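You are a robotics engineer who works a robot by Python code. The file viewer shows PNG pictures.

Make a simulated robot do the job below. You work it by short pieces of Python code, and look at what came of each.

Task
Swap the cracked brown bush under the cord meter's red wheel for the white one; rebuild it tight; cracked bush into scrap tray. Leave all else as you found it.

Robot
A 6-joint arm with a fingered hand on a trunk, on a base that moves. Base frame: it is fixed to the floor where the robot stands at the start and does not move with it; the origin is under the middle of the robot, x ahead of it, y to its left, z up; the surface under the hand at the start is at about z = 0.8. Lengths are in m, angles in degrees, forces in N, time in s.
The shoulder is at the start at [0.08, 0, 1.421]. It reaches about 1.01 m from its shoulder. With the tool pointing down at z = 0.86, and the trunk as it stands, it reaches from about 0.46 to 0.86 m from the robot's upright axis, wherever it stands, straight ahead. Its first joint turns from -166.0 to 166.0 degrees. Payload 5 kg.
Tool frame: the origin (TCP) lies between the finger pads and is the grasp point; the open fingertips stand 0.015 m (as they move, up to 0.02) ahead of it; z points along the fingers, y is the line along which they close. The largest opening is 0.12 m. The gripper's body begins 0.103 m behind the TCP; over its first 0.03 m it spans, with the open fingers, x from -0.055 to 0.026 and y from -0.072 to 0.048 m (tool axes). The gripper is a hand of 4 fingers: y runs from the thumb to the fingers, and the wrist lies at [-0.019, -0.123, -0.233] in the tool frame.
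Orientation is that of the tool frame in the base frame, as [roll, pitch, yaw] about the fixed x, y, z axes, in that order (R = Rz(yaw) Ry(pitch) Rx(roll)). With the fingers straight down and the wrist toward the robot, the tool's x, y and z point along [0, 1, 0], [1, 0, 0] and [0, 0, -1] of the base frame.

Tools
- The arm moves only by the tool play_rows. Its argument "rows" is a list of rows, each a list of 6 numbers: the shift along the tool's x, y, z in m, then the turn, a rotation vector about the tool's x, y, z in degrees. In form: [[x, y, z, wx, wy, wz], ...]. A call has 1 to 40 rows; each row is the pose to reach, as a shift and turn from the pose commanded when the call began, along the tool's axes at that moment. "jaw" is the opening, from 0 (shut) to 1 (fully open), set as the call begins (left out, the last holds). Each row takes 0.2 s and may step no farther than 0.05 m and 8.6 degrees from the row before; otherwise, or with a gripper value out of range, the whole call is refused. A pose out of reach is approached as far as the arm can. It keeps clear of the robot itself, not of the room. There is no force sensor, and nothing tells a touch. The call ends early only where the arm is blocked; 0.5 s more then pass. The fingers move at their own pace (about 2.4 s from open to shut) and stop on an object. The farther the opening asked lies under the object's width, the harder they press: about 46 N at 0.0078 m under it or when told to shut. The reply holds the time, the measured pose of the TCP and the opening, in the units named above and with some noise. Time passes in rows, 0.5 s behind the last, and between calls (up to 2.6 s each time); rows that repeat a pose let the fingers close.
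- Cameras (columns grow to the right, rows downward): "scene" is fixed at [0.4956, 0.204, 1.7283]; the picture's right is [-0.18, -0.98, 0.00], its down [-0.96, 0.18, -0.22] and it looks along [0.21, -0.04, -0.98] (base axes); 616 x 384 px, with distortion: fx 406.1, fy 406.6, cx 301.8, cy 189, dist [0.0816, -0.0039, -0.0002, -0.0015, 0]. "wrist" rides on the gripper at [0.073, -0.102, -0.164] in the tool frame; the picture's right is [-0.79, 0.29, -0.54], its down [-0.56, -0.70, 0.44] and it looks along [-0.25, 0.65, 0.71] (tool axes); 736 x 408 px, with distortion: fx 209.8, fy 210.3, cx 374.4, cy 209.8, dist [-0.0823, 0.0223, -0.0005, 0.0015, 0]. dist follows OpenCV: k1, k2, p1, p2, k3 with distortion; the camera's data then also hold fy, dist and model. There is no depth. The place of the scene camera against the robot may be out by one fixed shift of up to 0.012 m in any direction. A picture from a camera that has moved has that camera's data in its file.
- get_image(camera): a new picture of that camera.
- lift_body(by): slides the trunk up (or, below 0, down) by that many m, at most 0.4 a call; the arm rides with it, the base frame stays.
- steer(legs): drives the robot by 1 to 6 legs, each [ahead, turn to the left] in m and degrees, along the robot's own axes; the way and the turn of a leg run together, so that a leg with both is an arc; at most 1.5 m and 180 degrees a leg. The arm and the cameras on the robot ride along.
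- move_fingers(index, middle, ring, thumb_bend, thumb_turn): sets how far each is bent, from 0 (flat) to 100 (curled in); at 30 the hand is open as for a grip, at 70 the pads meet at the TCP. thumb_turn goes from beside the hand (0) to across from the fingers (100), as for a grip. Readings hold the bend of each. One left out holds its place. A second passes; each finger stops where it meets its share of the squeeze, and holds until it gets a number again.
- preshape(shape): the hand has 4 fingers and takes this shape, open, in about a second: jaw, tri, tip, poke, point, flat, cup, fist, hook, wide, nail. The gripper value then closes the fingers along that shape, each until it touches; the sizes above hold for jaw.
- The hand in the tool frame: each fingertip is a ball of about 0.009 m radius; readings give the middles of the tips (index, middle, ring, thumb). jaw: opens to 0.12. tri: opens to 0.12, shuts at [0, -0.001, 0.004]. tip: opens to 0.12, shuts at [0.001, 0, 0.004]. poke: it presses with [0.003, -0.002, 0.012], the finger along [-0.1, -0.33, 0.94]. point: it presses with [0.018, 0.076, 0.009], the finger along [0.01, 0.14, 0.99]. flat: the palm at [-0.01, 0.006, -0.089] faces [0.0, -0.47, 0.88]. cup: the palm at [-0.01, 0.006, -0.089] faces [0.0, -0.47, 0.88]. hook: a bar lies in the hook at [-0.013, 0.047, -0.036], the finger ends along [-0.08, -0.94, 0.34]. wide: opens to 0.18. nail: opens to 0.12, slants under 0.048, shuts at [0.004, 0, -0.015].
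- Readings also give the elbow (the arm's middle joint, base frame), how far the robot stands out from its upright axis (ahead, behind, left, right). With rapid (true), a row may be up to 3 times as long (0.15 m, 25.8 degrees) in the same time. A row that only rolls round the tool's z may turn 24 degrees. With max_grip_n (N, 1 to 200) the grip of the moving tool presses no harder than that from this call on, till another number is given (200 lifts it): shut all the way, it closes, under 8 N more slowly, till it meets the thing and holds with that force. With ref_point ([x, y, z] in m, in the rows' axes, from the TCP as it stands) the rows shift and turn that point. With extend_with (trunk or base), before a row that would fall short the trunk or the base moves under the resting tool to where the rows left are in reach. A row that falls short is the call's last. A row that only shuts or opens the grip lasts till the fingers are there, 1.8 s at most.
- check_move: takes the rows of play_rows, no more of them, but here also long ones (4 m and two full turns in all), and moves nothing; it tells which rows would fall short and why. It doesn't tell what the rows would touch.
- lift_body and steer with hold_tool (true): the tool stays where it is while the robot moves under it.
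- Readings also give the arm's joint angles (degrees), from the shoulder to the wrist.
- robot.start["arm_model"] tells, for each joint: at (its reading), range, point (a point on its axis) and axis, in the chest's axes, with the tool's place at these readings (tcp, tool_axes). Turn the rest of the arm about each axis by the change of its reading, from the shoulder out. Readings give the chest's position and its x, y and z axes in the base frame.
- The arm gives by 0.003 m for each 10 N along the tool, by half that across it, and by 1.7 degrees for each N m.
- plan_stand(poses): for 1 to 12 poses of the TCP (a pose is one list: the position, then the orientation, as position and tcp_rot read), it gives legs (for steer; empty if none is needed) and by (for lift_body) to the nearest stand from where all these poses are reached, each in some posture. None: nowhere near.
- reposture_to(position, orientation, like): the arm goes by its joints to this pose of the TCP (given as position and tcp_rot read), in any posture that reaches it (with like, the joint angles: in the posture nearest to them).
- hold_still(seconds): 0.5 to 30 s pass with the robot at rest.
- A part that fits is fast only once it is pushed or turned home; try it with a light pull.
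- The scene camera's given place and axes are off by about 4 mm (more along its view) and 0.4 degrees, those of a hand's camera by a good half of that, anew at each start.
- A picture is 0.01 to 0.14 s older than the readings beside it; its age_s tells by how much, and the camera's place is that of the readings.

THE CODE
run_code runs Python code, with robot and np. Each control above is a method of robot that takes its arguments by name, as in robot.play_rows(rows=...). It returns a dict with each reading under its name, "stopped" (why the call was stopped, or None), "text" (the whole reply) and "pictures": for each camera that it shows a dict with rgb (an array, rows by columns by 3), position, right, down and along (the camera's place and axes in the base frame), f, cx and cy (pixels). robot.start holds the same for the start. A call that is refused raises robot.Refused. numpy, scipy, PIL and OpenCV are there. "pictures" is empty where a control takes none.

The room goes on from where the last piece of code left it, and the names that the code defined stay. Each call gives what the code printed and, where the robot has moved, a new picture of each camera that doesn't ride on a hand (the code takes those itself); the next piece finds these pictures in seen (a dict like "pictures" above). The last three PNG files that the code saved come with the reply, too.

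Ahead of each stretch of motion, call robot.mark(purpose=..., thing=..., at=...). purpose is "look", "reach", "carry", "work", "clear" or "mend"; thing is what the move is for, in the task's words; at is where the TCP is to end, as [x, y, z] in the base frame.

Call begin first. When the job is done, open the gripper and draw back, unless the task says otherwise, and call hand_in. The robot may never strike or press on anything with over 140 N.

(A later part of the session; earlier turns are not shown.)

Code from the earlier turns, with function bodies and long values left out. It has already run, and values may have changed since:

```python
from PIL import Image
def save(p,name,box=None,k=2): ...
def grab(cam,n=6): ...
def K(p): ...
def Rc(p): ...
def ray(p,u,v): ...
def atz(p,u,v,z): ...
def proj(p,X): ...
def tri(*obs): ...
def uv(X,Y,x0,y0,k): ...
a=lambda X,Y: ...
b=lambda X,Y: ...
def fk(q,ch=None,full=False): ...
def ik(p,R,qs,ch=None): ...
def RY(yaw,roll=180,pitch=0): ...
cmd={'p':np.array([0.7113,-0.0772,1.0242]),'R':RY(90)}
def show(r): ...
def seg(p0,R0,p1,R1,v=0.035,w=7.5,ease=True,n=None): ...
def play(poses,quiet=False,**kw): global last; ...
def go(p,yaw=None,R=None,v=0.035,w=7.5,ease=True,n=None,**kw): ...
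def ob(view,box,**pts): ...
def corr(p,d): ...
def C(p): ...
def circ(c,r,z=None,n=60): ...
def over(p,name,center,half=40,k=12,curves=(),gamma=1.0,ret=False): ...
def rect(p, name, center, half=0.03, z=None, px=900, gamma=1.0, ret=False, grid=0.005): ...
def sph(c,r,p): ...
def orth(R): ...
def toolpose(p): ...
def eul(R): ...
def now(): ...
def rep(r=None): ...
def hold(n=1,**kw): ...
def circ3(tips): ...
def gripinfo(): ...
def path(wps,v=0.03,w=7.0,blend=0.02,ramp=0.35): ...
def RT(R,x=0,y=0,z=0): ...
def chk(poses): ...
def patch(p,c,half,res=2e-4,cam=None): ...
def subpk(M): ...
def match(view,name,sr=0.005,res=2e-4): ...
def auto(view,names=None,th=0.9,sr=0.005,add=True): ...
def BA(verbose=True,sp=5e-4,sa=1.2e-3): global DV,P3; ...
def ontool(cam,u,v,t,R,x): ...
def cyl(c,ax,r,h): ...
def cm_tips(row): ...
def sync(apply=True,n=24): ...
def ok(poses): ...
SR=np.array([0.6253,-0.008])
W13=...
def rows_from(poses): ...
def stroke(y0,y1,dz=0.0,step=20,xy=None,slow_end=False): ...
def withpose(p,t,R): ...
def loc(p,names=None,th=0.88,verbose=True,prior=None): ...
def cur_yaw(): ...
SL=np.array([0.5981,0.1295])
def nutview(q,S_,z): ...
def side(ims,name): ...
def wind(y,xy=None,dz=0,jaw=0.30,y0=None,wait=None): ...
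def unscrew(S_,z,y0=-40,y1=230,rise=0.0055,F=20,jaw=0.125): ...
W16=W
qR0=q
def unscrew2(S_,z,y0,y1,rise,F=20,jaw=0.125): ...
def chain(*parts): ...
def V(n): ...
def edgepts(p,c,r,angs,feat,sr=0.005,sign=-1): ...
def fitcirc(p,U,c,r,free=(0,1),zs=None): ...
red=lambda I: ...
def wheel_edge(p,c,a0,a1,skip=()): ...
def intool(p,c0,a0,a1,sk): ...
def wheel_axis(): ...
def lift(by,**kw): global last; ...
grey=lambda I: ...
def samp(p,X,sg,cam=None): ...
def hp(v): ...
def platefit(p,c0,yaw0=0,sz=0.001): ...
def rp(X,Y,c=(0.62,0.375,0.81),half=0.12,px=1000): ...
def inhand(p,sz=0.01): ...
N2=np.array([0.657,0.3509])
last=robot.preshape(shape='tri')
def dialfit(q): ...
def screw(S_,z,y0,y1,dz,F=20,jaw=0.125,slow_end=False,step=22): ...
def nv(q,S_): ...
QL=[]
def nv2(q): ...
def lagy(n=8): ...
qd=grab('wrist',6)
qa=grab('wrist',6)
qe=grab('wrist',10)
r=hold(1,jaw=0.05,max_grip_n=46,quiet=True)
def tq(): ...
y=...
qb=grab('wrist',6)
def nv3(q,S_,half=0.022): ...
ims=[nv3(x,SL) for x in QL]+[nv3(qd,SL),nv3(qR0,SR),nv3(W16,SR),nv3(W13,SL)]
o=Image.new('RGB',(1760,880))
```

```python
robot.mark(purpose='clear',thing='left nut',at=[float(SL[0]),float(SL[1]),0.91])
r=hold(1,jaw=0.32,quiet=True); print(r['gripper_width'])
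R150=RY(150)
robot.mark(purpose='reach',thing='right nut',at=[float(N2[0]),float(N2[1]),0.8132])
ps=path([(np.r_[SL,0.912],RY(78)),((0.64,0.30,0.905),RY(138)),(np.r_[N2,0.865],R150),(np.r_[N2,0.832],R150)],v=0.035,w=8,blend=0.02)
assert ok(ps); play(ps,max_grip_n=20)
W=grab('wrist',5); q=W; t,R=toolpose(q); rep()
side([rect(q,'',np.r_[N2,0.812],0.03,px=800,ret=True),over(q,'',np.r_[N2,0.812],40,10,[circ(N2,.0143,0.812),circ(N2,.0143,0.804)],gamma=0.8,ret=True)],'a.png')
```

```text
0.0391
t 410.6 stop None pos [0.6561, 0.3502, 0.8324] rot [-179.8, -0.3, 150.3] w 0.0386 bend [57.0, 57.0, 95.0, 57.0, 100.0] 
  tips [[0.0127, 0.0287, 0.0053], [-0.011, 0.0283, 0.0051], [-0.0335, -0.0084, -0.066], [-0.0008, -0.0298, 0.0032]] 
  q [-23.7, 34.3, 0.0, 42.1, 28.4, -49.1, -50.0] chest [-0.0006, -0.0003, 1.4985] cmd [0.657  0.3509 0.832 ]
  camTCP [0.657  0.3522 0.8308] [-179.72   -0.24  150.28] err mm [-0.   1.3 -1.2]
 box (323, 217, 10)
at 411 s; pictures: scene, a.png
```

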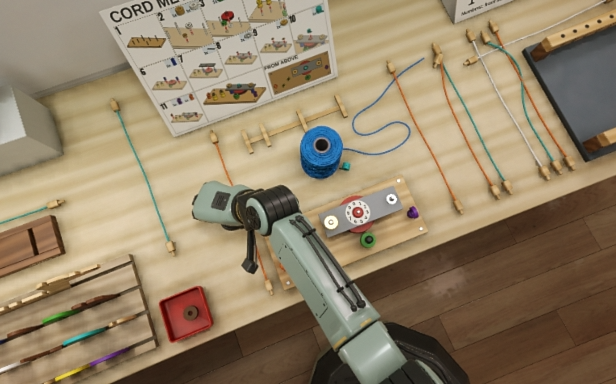

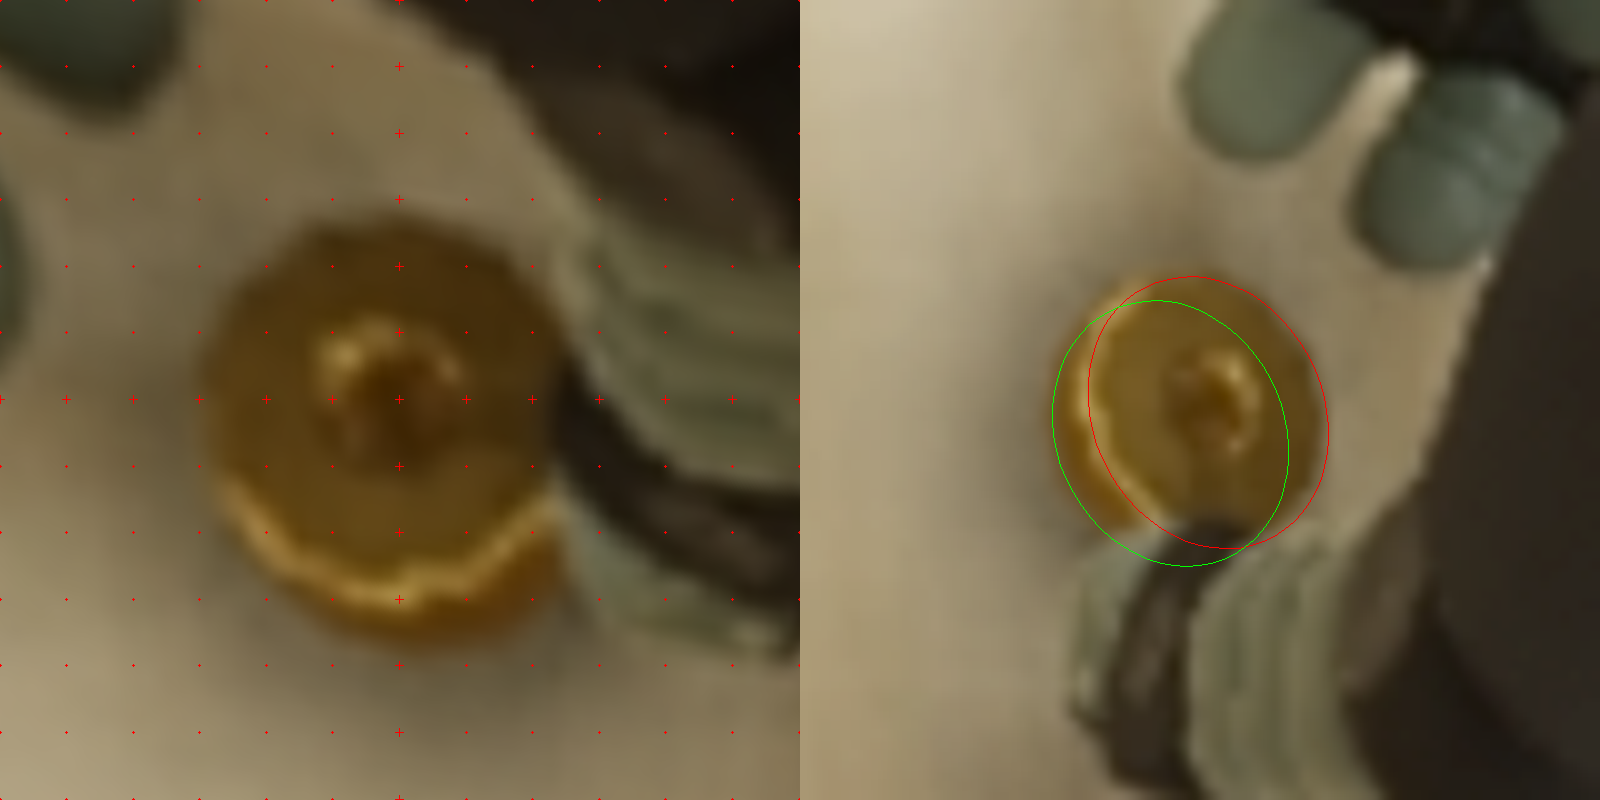

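```python
go([0.6562,0.3511,0.8131],n=4); rep()
r=hold(1,jaw=0.125,max_grip_n=12); t,R,c_=gripinfo()
W=grab('wrist',5); q=W; t,R=toolpose(q); c=t+R@np.array([0,0,0.002])
side([over(q,'',c,40,10,[circ(c,.0143),circ(c,.005)],gamma=0.7,ret=True),over(q,'',c,40,10,[],gamma=0.7,ret=True)],'a.png')
```

```text
t 411.7 stop None pos [0.6569, 0.3495, 0.8167] rot [-179.9, -0.2, 150.0] w 0.0385 bend [57.0, 57.0, 95.0, 57.0, 100.0] 
  tips [[0.0127, 0.0287, 0.0053], [-0.011, 0.0283, 0.0051], [-0.0335, -0.0084, -0.066], [-0.0008, -0.0298, 0.0032]] 
  q [-23.7, 36.4, 0.0, 35.0, 30.7, -44.7, -53.4] chest [-0.0003, -0.0009, 1.4978] cmd [0.6562 0.3511 0.8131]
  camTCP [0.657  0.3524 0.8147] [-179.8    -0.15  150.21] err mm [0.8 1.3 1.6]
t 412.4 stop None pos [0.6566, 0.3498, 0.8154] rot [-179.7, -0.2, 150.0] w 0.0195 bend [63.0, 63.0, 95.0, 63.0, 100.0] 
  tips [[0.0115, 0.0196, 0.0051], [-0.0109, 0.0207, 0.0045], [-0.0335, -0.0084, -0.066], [0.0001, -0.0229, 0.0043]] 
  q [-23.7, 36.5, 0.0, 35.1, 30.4, -45.0, -53.1] chest [-0.0006, -0.0014, 1.4978] cmd [0.6562 0.3511 0.8131]
  camTCP [0.6574 0.3503 0.8151] [-179.68   -0.04  150.23] err mm [ 1.2 -0.8  2. ]
  centre tool [-0.0007  0.0001  0.0046] r 0.014 base [0.658  0.35   0.8105]
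 box (332, 211, 10)
 box (332, 211, 10)
at 412 s; pictures: scene, a.png
```

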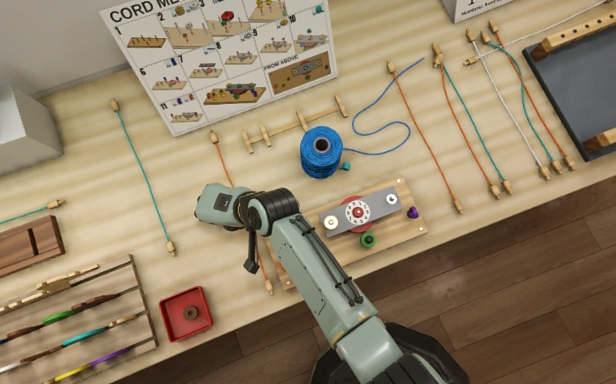

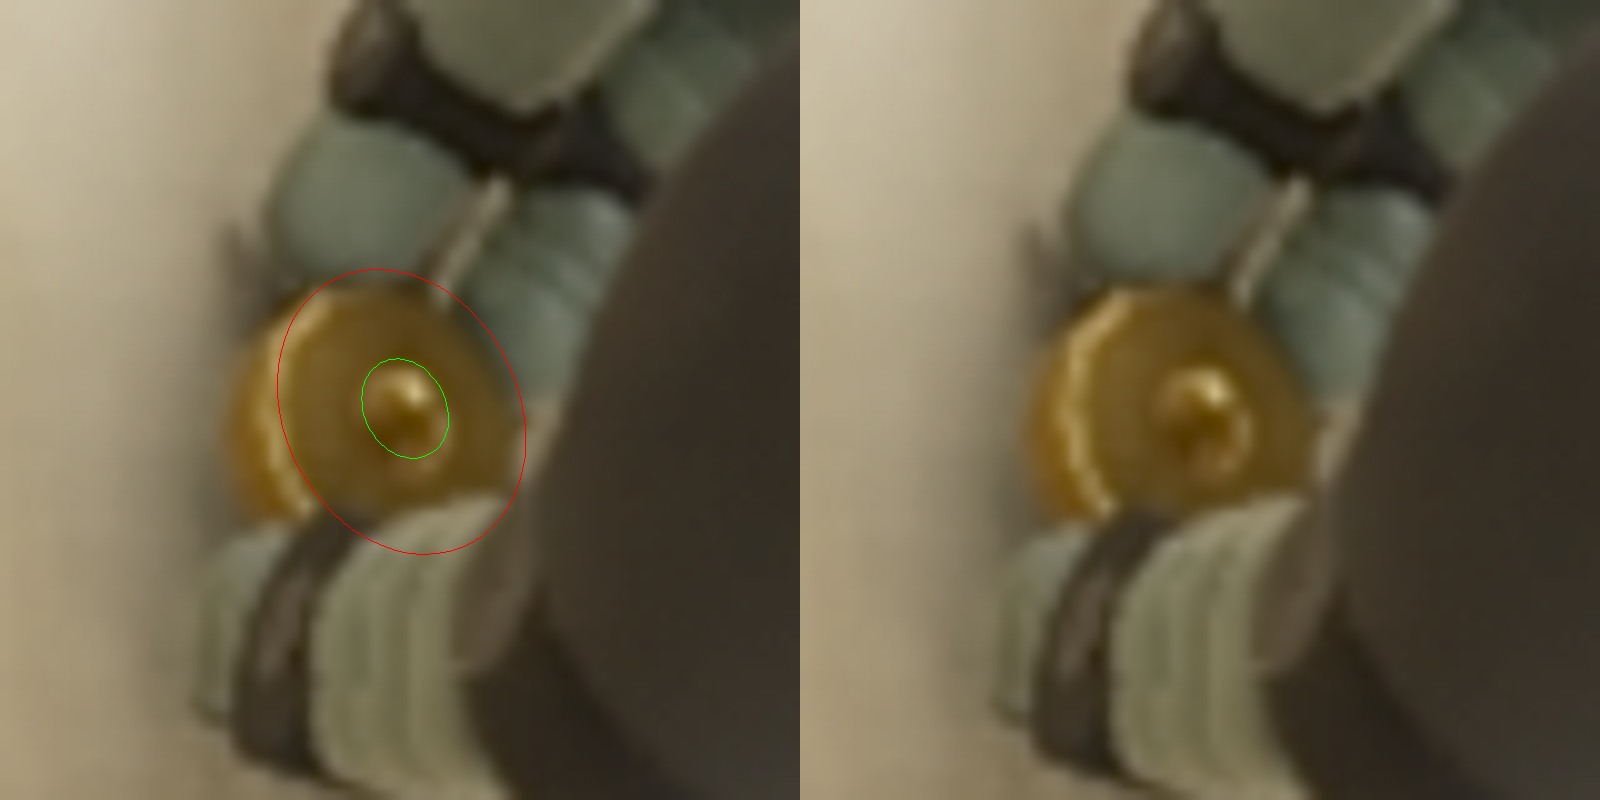

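```python
robot.mark(purpose='carry',thing='right nut onto its stud',at=[float(SR[0]),float(SR[1]),0.887])
p0=cmd['p'].copy()
play([(p0+[0,0,d],R150) for d in (0,0,0.002,0.007,0.015,0.025,0.032)]); t,R,c_=gripinfo()
W=grab('wrist',5); q=W; t,R=toolpose(q); c=t+R@np.array([0,0,0.002])
side([over(q,'',c,40,10,[circ(c,.0143),circ(c,.005)],gamma=0.7,ret=True),over(q,'',c,40,10,[],gamma=0.7,ret=True)],'a.png')
```

```text
t 414.3 stop None pos [0.6572, 0.3499, 0.8458] rot [-179.9, -0.3, 150.1] w 0.0195 bend [65.0, 64.0, 100.0, 62.0, 100.0] 
  tips [[0.0122, 0.0153, 0.0047], [-0.0128, 0.0179, 0.0044], [-0.0335, -0.0048, -0.0773], [0.0002, -0.0209, 0.0033]] 
  q [-23.7, 33.2, 0.0, 46.4, 27.2, -51.9, -48.1] chest [0.0006, 0.0002, 1.4974] cmd [0.6562 0.3511 0.8451]
  camTCP [0.6574 0.3521 0.845 ] [-179.86   -0.12  150.17] err mm [ 1.2  1.  -0.1]
  centre tool [-0.002  -0.0001  0.0041] r 0.0119 base [0.6591 0.351  0.8409]
 box (332, 211, 10)
 box (332, 211, 10)
at 414 s; pictures: scene, a.png
```

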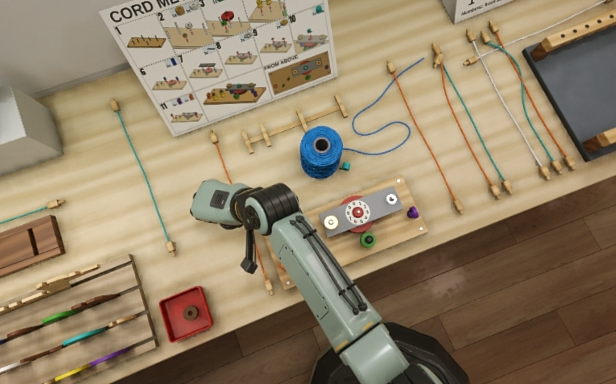

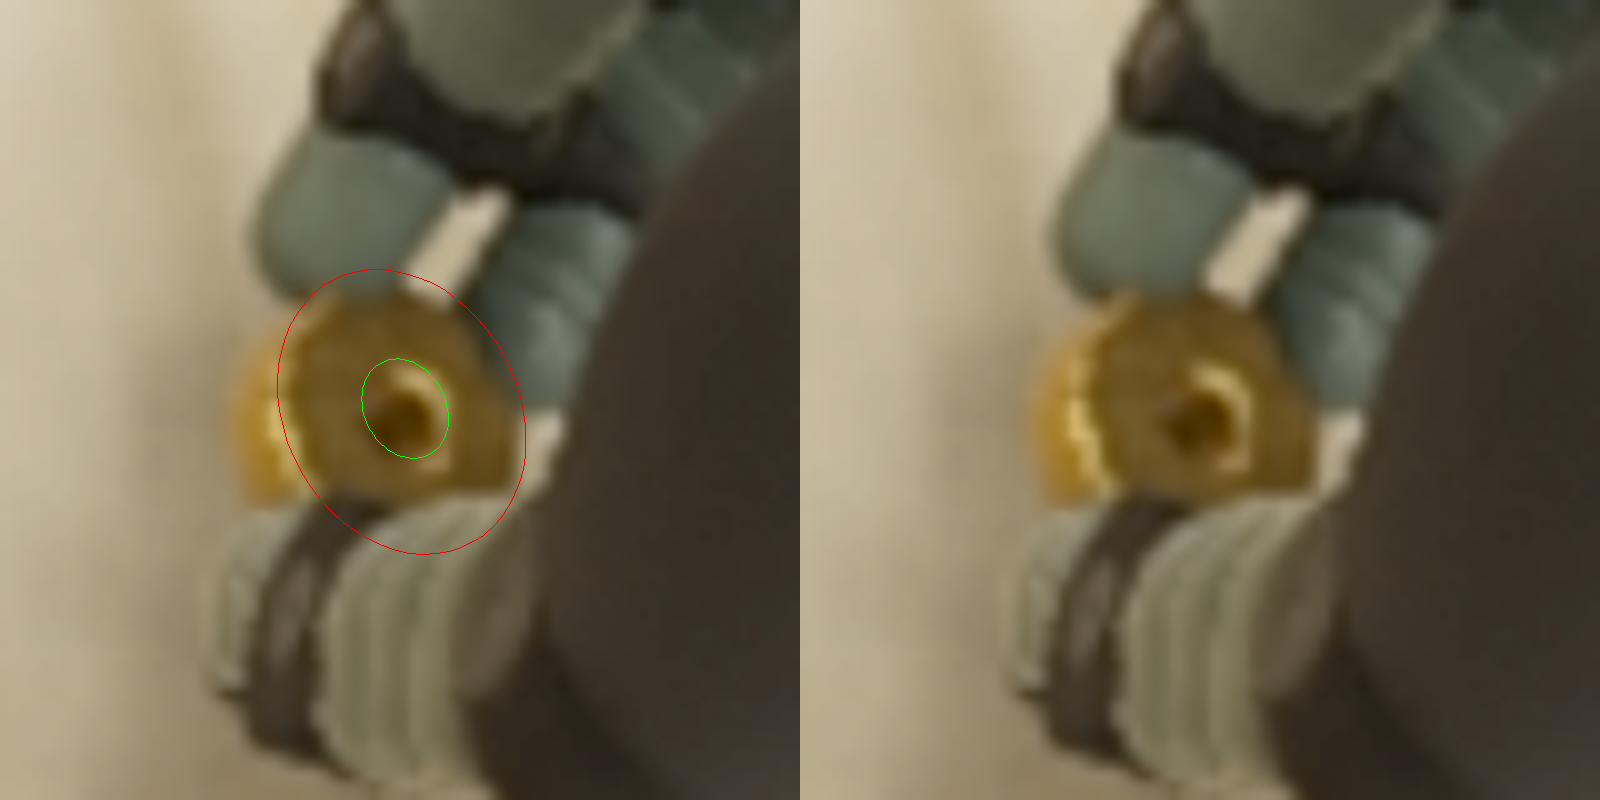

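```python
R212=RY(212)
ps=path([((0.648,0.32,0.915),RY(153)),((0.622,0.13,0.93),RY(185)),((0.625,0.01,0.925),RY(209)),(np.r_[SR,0.918],R212),(np.r_[SR,0.904],R212)],v=0.03,w=8,blend=0.015)
assert ok(ps); play(ps); t,R,c_=gripinfo()
W=grab('wrist',5); q=W; t,R=toolpose(q); c=t+R@np.array([0,0,0.003])
side([over(q,'',c,40,10,[circ(c,.0143),circ(c,.005),circ(SR,.011,0.864),circ(SR,.004,0.864),circ(SR,.004,0.8815)],gamma=0.7,ret=True),over(q,'',c,40,10,[],gamma=0.7,ret=True)],'a.png')
Image.fromarray(W['rgb']).resize((1472,816),Image.BICUBIC).save('W.png'); print(t)
```

```text
t 418.2 stop None pos [0.6253, -0.008, 0.9044] rot [179.9, 0.2, -147.9] w 0.02 bend [65.0, 64.0, 100.0, 62.0, 100.0] 
  tips [[0.0122, 0.0153, 0.0047], [-0.0102, 0.0176, 0.0039], [-0.0335, -0.0048, -0.0773], [0.0002, -0.0209, 0.0033]] 
  q [9.3, 42.8, 0.0, 38.9, 28.2, -106.1, -129.3] chest [0.0008, 0.0001, 1.4974] cmd [ 0.6253 -0.008   0.904 ]
  camTCP [ 0.6258 -0.0058  0.9038] [ 179.97    0.22 -148.05] err mm [ 0.5  2.2 -0.2]
  centre tool [-0.0007 -0.0005  0.004 ] r 0.0114 base [ 0.6267 -0.0058  0.8999]
 box (331, 211, 10)
 box (331, 211, 10)
[ 0.6258 -0.0058  0.9038]
at 418 s; pictures: scene, a.png, W.png
```

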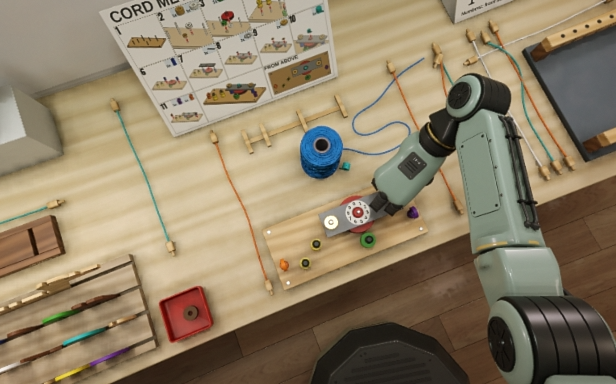

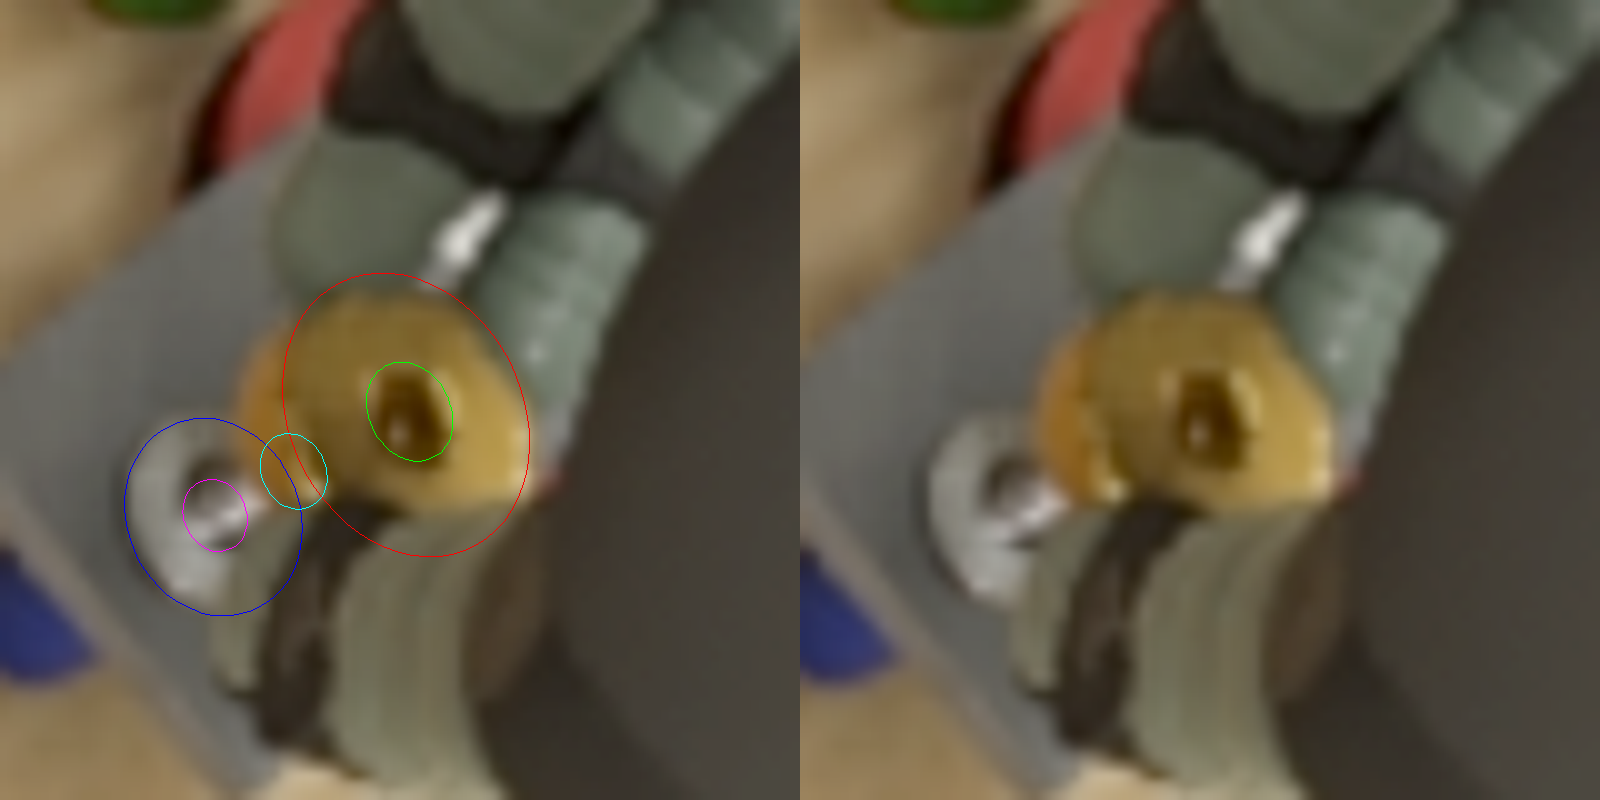

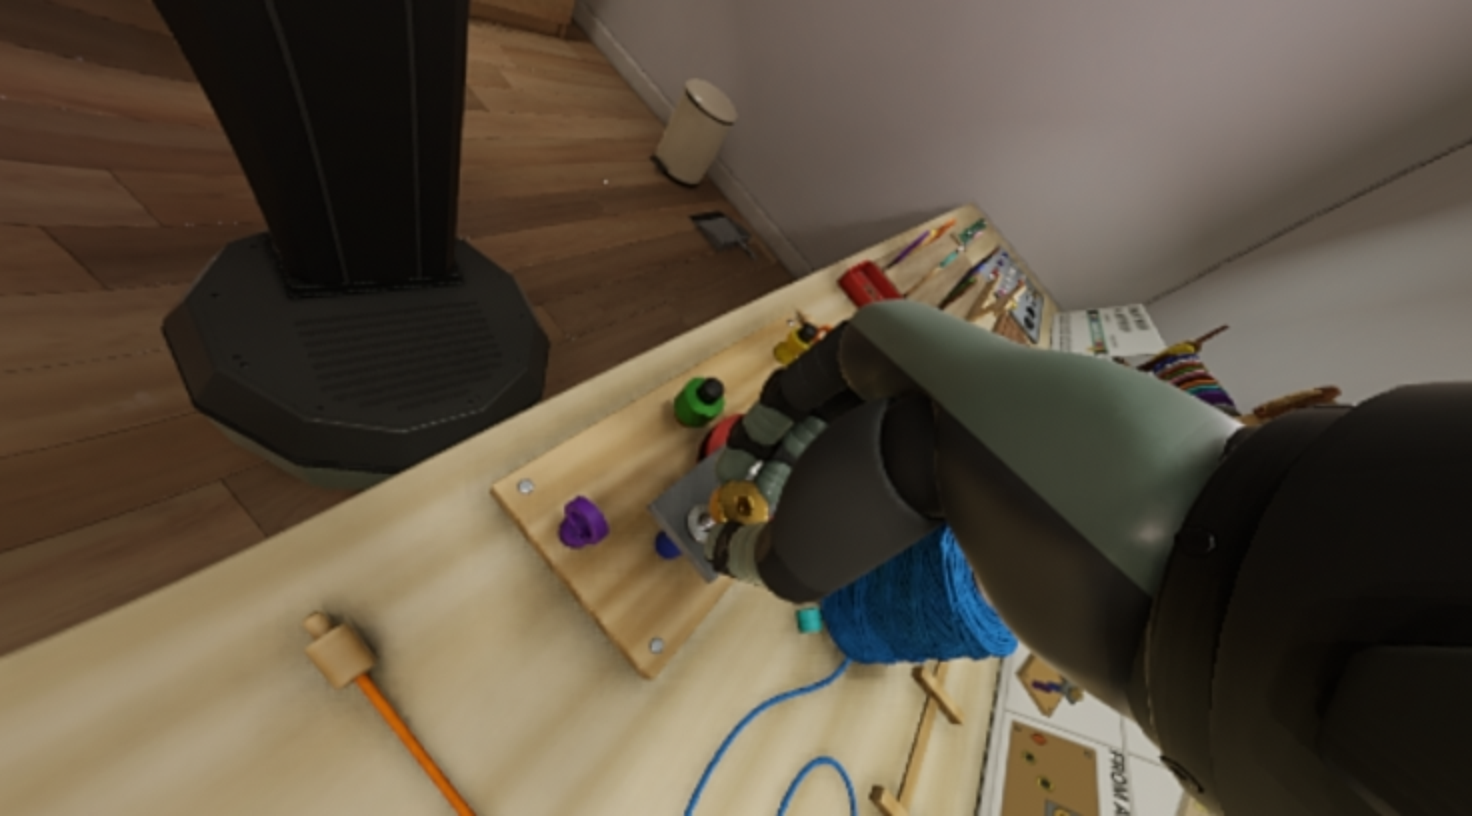

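```python
WP1=W
go(cmd['p']+[-0.0015,-0.0007,-0.0115],n=5); t,R,c_=gripinfo()
W=grab('wrist',5); q=W; t,R=toolpose(q); c=t+R@np.array([0,0,0.003])
side([over(q,'',c,40,10,[circ(c,.0143),circ(c,.005),circ(SR,.011,0.864),circ(SR,.004,0.864),circ(SR,.004,0.8815)],gamma=0.7,ret=True),over(q,'',c,40,10,[],gamma=0.7,ret=True)],'a.png')
```

```text
t 419.4 stop None pos [0.6252, -0.009, 0.898] rot [179.9, 0.4, -147.9] w 0.021 bend [66.0, 65.0, 100.0, 62.0, 100.0] 
  tips [[0.0118, 0.0158, 0.004], [-0.0102, 0.0176, 0.0039], [-0.0335, -0.0048, -0.0773], [0.0002, -0.0229, 0.0031]] 
  q [9.4, 43.6, 0.0, 36.0, 28.0, -104.3, -130.5] chest [-0.0011, 0.0004, 1.4972] cmd [ 0.6238 -0.0087  0.8925]
  camTCP [ 0.6268 -0.0089  0.8967] [-179.98    0.35 -148.  ] err mm [ 3.  -0.2  4.2]
  centre tool [-0.0007 -0.0015  0.0037] r 0.0124 base [ 0.6283 -0.0099  0.893 ]
 box (331, 211, 10)
 box (331, 211, 10)
at 419 s; pictures: scene, a.png
```

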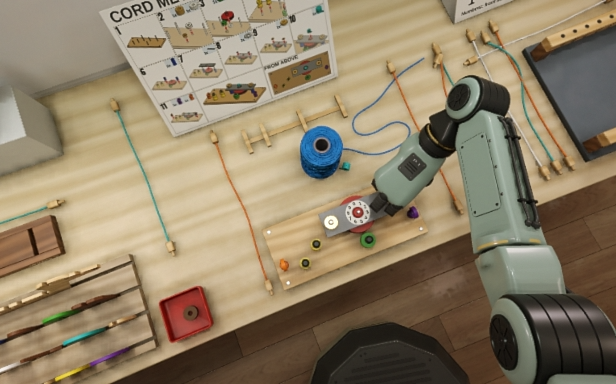

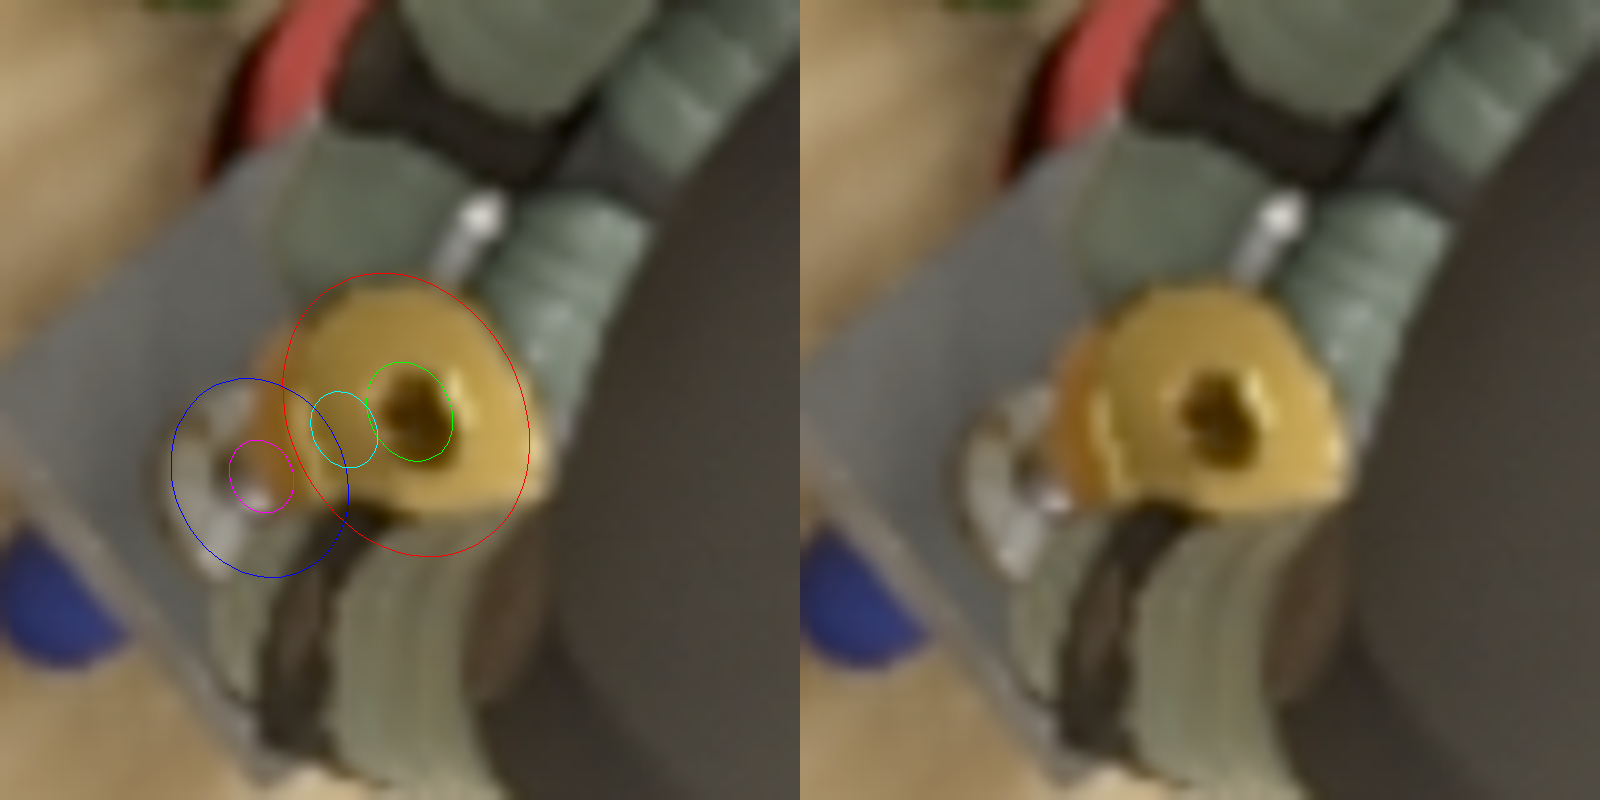

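```python
robot.mark(purpose='mend',thing='right nut onto its stud',at=[float(SR[0]),float(SR[1]),0.893])
p0=cmd['p'].copy()
play([(p0+d,R212) for d in np.array([(0,0,0.002),(-0.0007,0.0001,0.003),(-0.0015,0.0003,0.003),(-0.0023,0.0005,0.0025),(-0.0026,0.0006,0.001)])]); t,R,c_=gripinfo()
W=grab('wrist',5); q=W; t,R=toolpose(q); c=t+R@np.array([0,0,0.003])
side([over(q,'',c,40,10,[circ(c,.0143),circ(c,.005),circ(SR,.011,0.864),circ(SR,.004,0.864),circ(SR,.004,0.8815)],gamma=0.7,ret=True),over(q,'',c,40,10,[],gamma=0.7,ret=True)],'a.png')
```

```text
t 420.7 stop None pos [0.6233, -0.0085, 0.8938] rot [-180.0, 0.1, -148.0] w 0.0206 bend [66.0, 65.0, 100.0, 62.0, 100.0] 
  tips [[0.0118, 0.0158, 0.004], [-0.0102, 0.0176, 0.0039], [-0.0335, -0.0048, -0.0773], [0.0012, -0.022, 0.0026]] 
  q [9.4, 42.6, 0.0, 37.5, 27.9, -104.6, -130.2] chest [-0.0001, -0.0009, 1.4973] cmd [ 0.6212 -0.0081  0.8935]
  camTCP [ 0.6234 -0.0066  0.8926] [-179.89    0.22 -147.99] err mm [ 2.2  1.5 -0.9]
  centre tool [-0.0007 -0.0011  0.0035] r 0.012 base [ 0.6246 -0.0071  0.8891]
 box (331, 211, 10)
 box (331, 211, 10)
at 421 s; pictures: scene, a.png
```

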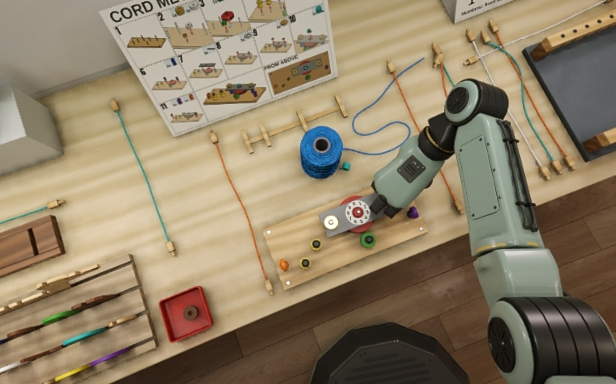

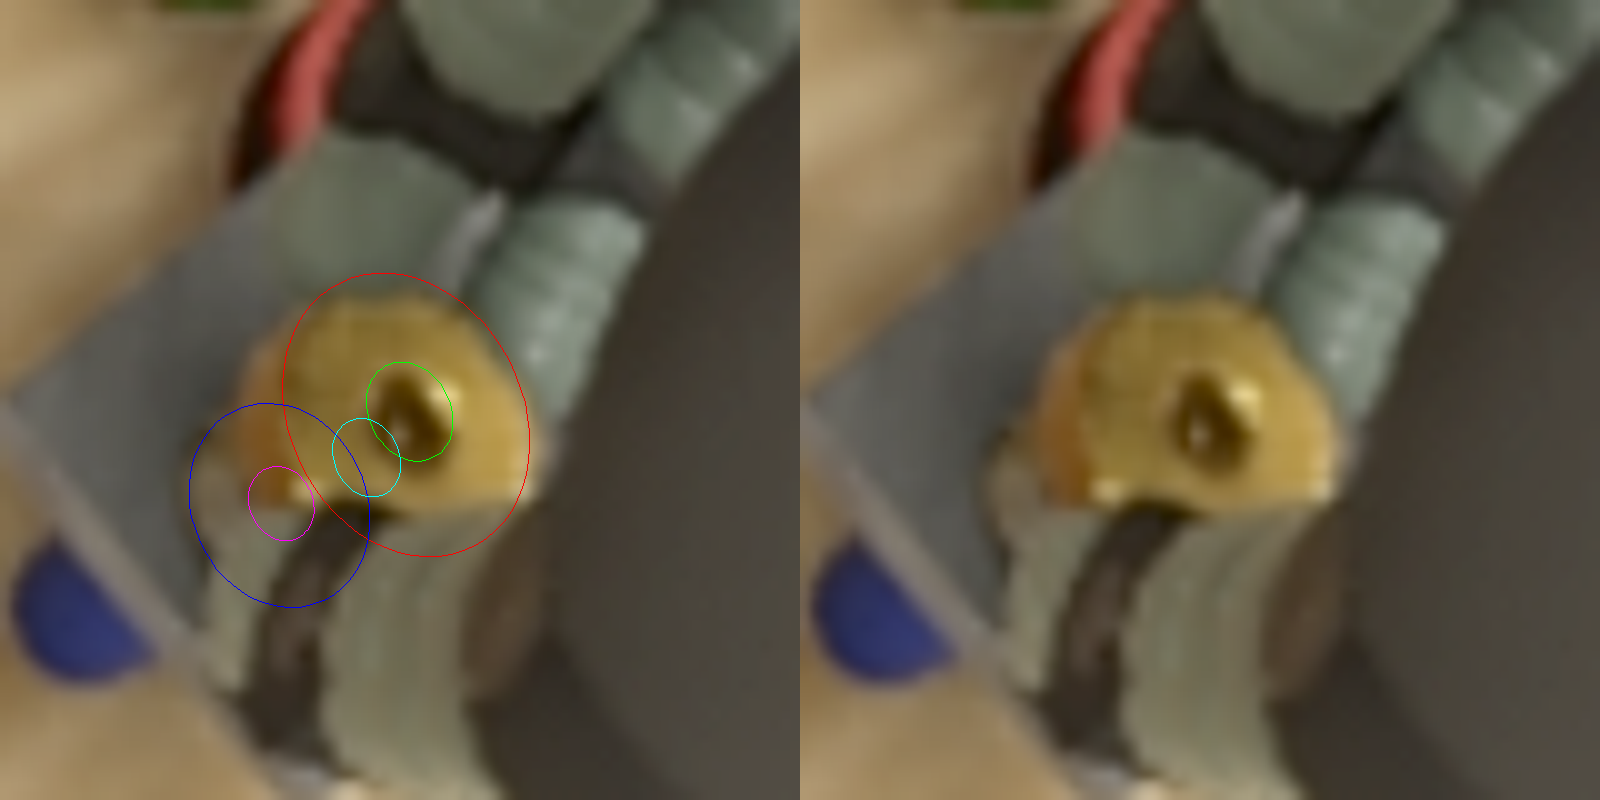

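```python
robot.mark(purpose='carry',thing='right nut onto its stud',at=[float(SR[0]),float(SR[1]),0.886])
go([0.6232,-0.0082,0.8857],n=4); t,R,c_=gripinfo()
W=grab('wrist',5); q=W; t,R=toolpose(q); c=t+R@np.array([0,0,0.003])
side([over(q,'',c,40,10,[circ(c,.0143),circ(c,.005),circ(SR,.011,0.864),circ(SR,.004,0.864),circ(SR,.004,0.8815)],gamma=0.7,ret=True),over(q,'',c,40,10,[],gamma=0.7,ret=True)],'a.png')
```

```text
t 421.7 stop None pos [0.6235, -0.0075, 0.8884] rot [179.9, 0.1, -148.1] w 0.0206 bend [66.0, 65.0, 100.0, 62.0, 100.0] 
  tips [[0.0118, 0.0158, 0.004], [-0.0102, 0.0176, 0.0039], [-0.0335, -0.0048, -0.0773], [0.0012, -0.022, 0.0026]] 
  q [9.4, 43.8, 0.0, 33.9, 27.7, -102.6, -131.3] chest [-0.0003, -0.0009, 1.4974] cmd [ 0.6232 -0.0082  0.8857]
  camTCP [ 0.6253 -0.0073  0.8863] [ 179.92    0.18 -148.05] err mm [2.1 0.9 0.6]
  centre tool [-0.0007 -0.0011  0.0035] r 0.012 base [ 0.6264 -0.0078  0.8828]
 box (331, 211, 10)
 box (331, 211, 10)
at 422 s; pictures: scene, a.png
```

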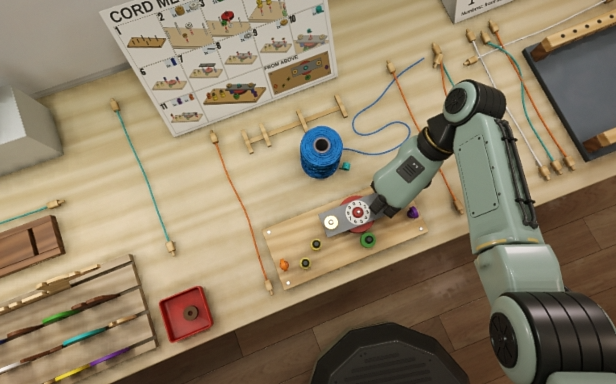

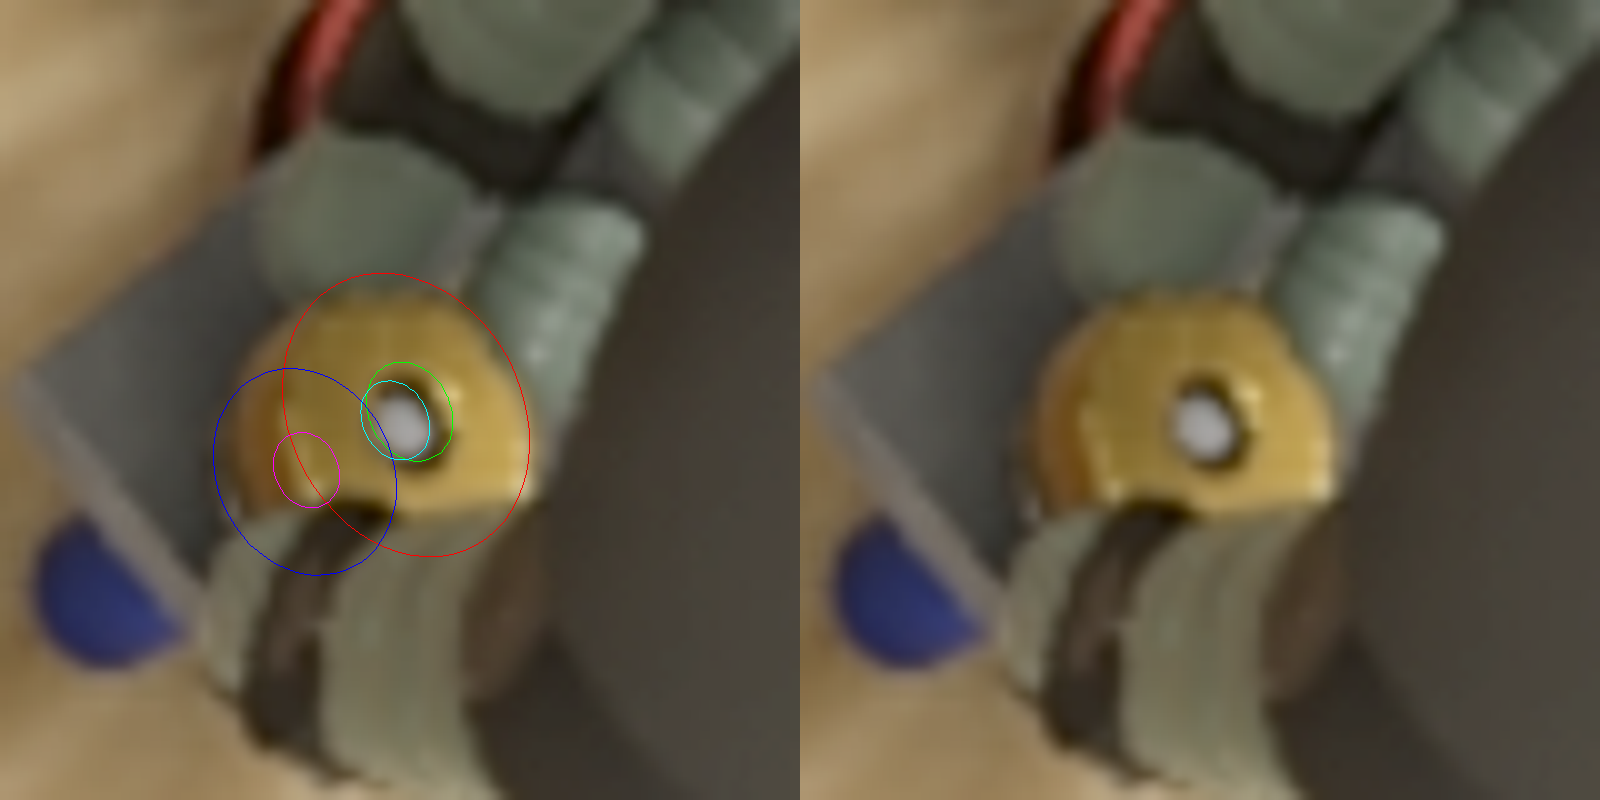

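```python
robot.mark(purpose='work',thing='screw the right nut down',at=[float(SR[0]),float(SR[1]),0.8775])
ps=stroke(212,-45,-0.0018,step=22,xy=SR); assert ok(ps); r=play(ps,max_grip_n=20); t,R,c_=gripinfo()
QR=[grab('wrist',4)]
assert not r['stopped'] and 0.016<r['gripper_width']<0.026
for z in (0.8832,0.8817):
    QR.append(screw(SR,z,212,-45,-0.0015))
    if last['stopped']: break
side([nv3(q,SR) for q in QR]+[nv3(qR0,SR)],'a.png')
Image.fromarray(QR[-1]['rgb']).resize((1472,816),Image.BICUBIC).save('W.png')
```

```text
t 425.8 stop None pos [0.626, -0.01, 0.8857] rot [179.7, -0.5, -45.0] w 0.0199 bend [66.0, 65.0, 100.0, 62.0, 100.0] 
  tips [[0.0116, 0.016, 0.0046], [-0.0102, 0.0176, 0.0039], [-0.0335, -0.0048, -0.0773], [-0.0016, -0.0215, 0.0033]] 
  q [-8.5, 41.5, 0.0, 38.1, -22.7, -109.4, 141.8] chest [-0.0005, -0.0002, 1.4967] cmd [ 0.6253 -0.008   0.8839]
  camTCP [ 0.6266 -0.0092  0.8855] [179.81  -0.35 -44.99] err mm [ 1.3 -1.2  1.6]
  centre tool [-0.0006 -0.0008  0.0039] r 0.0117 base [ 0.6267 -0.0083  0.8816]
w 0.0211 0.0215 tips [[11.3, 18.6, 4.6], [-12.0, 16.2, 2.5], [-0.2, -20.1, 3.1]] z err -0.0015 lag 0.0001 yaw -45.3 -45.2 stopped None
w 0.0214 0.0204 tips [[10.7, 18.5, 3.3], [-12.6, 17.9, 4.4], [1.1, -19.9, 3.5]] z err -0.0006 lag 0.0005 yaw -45.2 -45.2 stopped None
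at 447 s; pictures: scene, a.png, W.png
```

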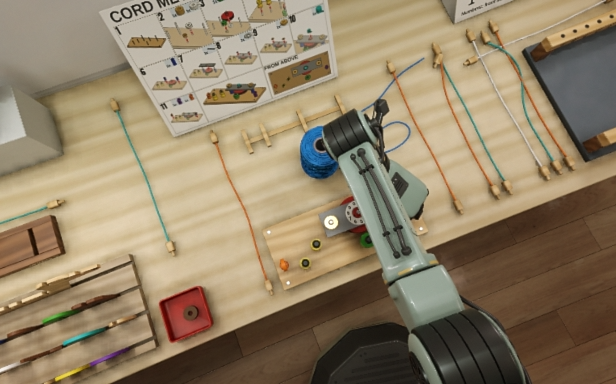

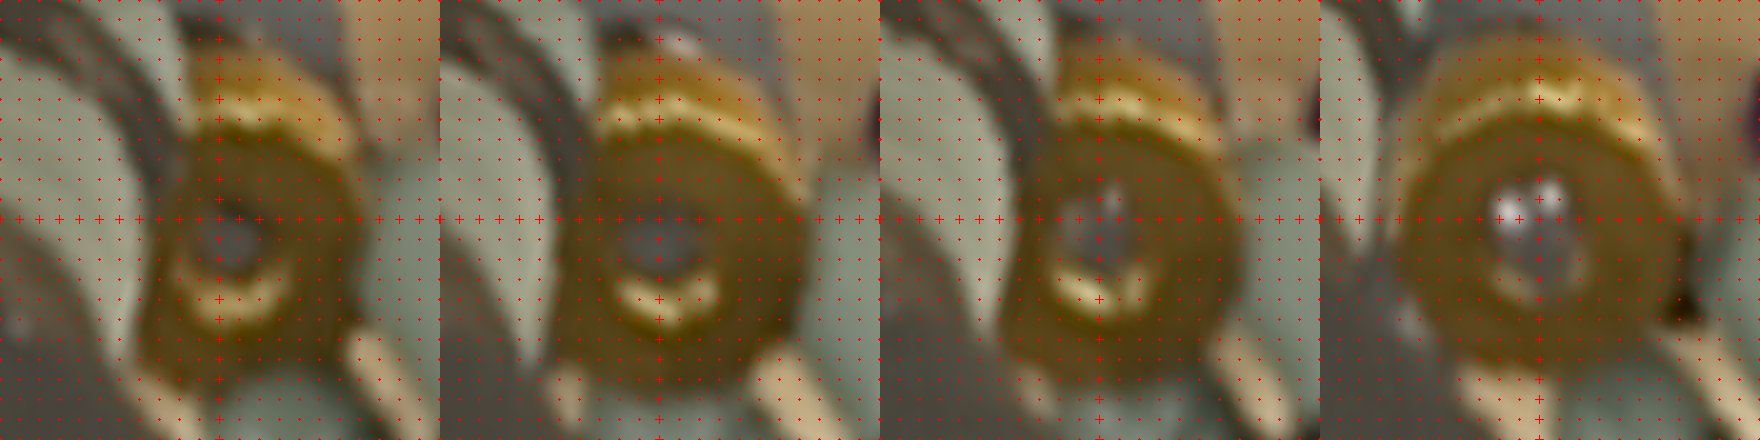

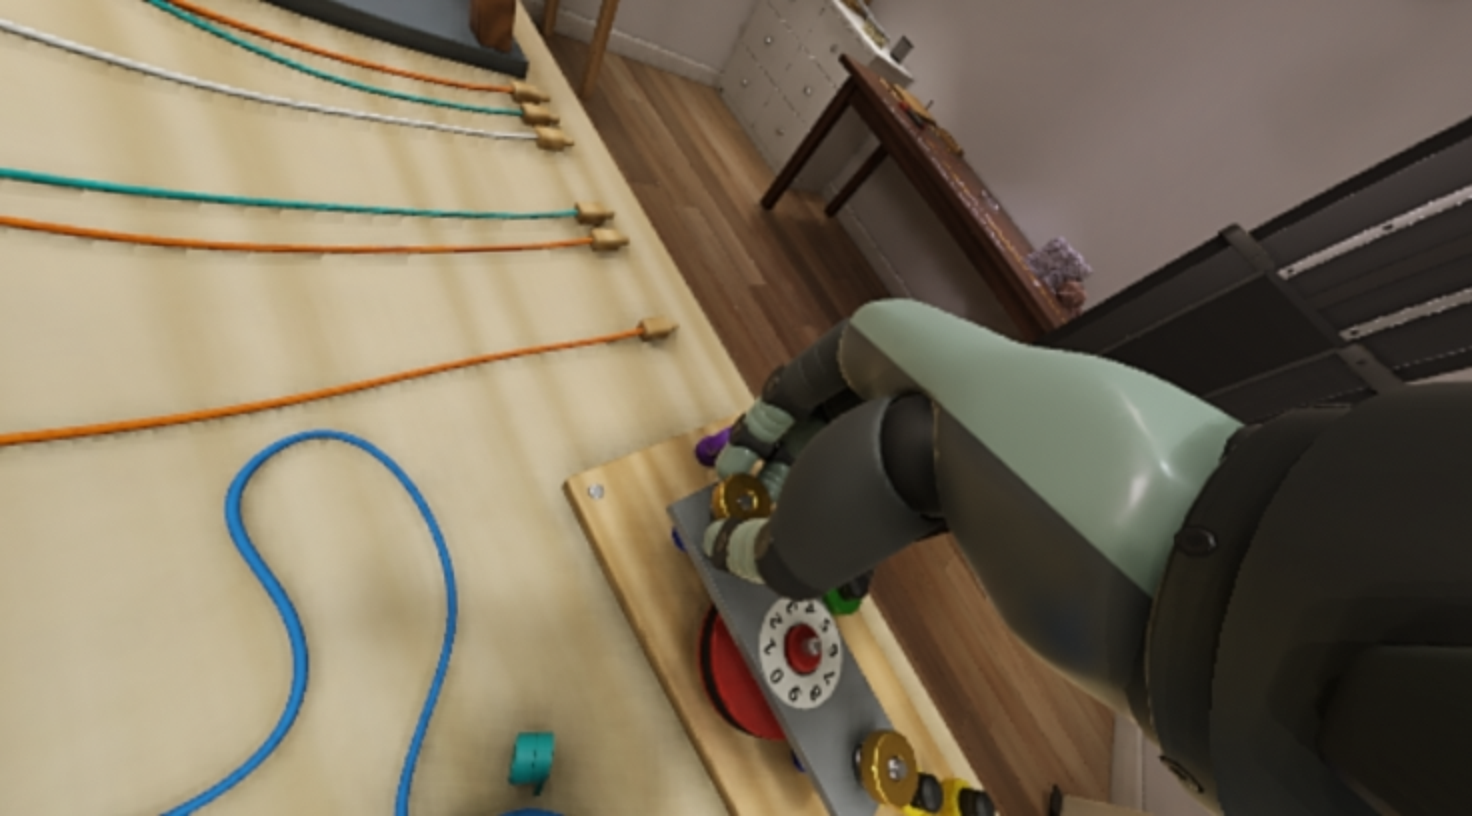

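```python
for z in (0.8803,0.8789):
    QR.append(screw(SR,z,212,-45,-0.0014))
    if last['stopped']: break
side([nv3(q,SR) for q in QR[-3:]]+[nv3(qR0,SR)],'a.png')
```

```text
w 0.0222 0.021 tips [[10.6, 19.2, 4.1], [-12.4, 16.3, 3.6], [0.5, -18.6, 2.7]] z err -0.0005 lag 0.0009 yaw -45.0 -45.0 stopped None
w 0.023 0.0209 tips [[11.1, 19.0, 5.4], [-11.6, 16.4, 3.1], [0.3, -20.8, 3.4]] z err -0.001 lag 0.0008 yaw -45.0 -44.9 stopped None
at 469 s; pictures: scene, a.png
```

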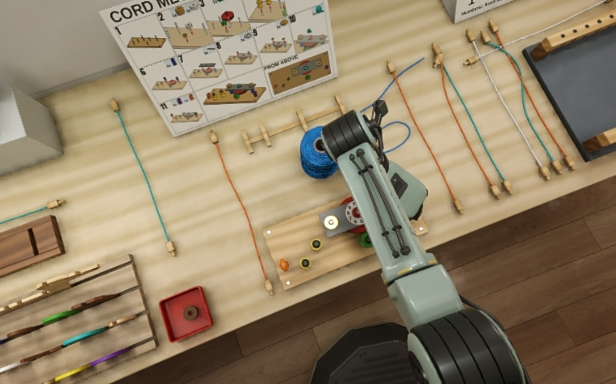

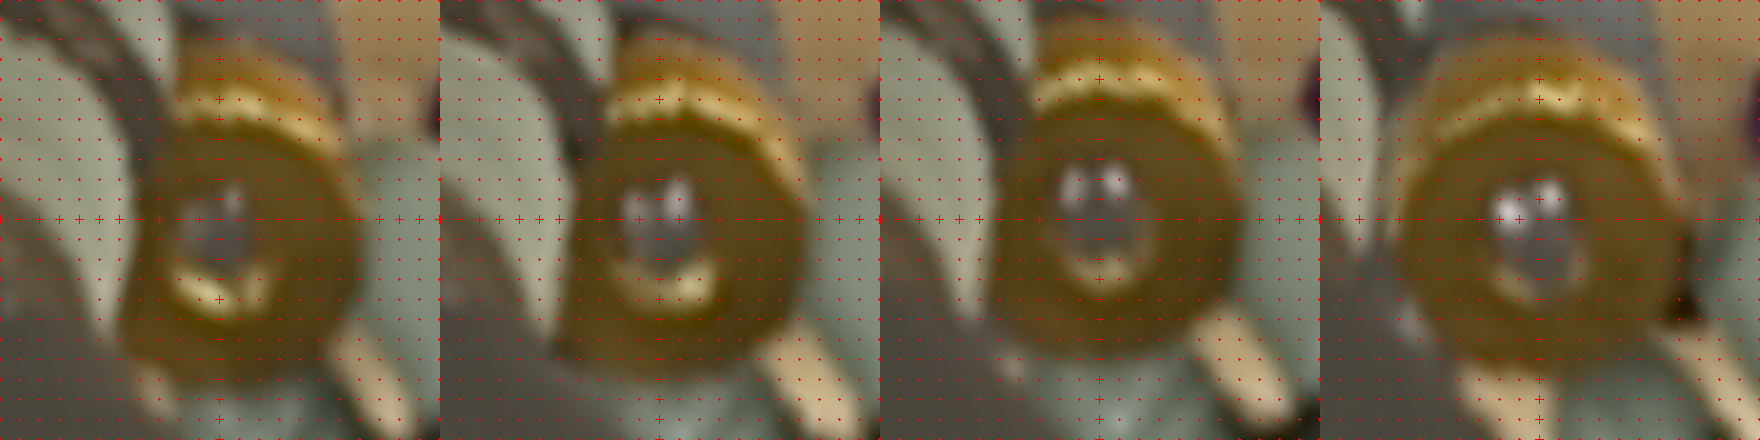

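```python
robot.mark(purpose='work',thing='tighten the right nut',at=[float(SR[0]),float(SR[1]),0.8774])
r=wind(212,xy=SR,dz=0.878-cmd['p'][2]); assert not r['stopped']
r=hold(1,jaw=0.09,max_grip_n=35,quiet=True)
ps=stroke(212,70,-0.0006,step=22); assert ok(ps); play(ps,quiet=True); tq()
ps=stroke(70,15,0,step=12,slow_end=True); assert ok(ps); play(ps,quiet=True); tq()
qf=grab('wrist',6); side([nv2(qf)],'a.png')
```

```text
70 (np.float64(0.07), np.float64(0.2)) 0.0158 [[13.8, 16.9, 4.9], [-12.2, 16.2, 2.6], [-0.2, -19.5, 3.0]] None
15 (np.float64(-0.09), np.float64(0.2)) 0.0125 [[12.4, 13.1, 4.8], [-11.6, 14.4, 3.5], [-0.9, -18.5, 4.2]] None
 box (349, 224, 12)
at 481 s; pictures: scene, a.png
```

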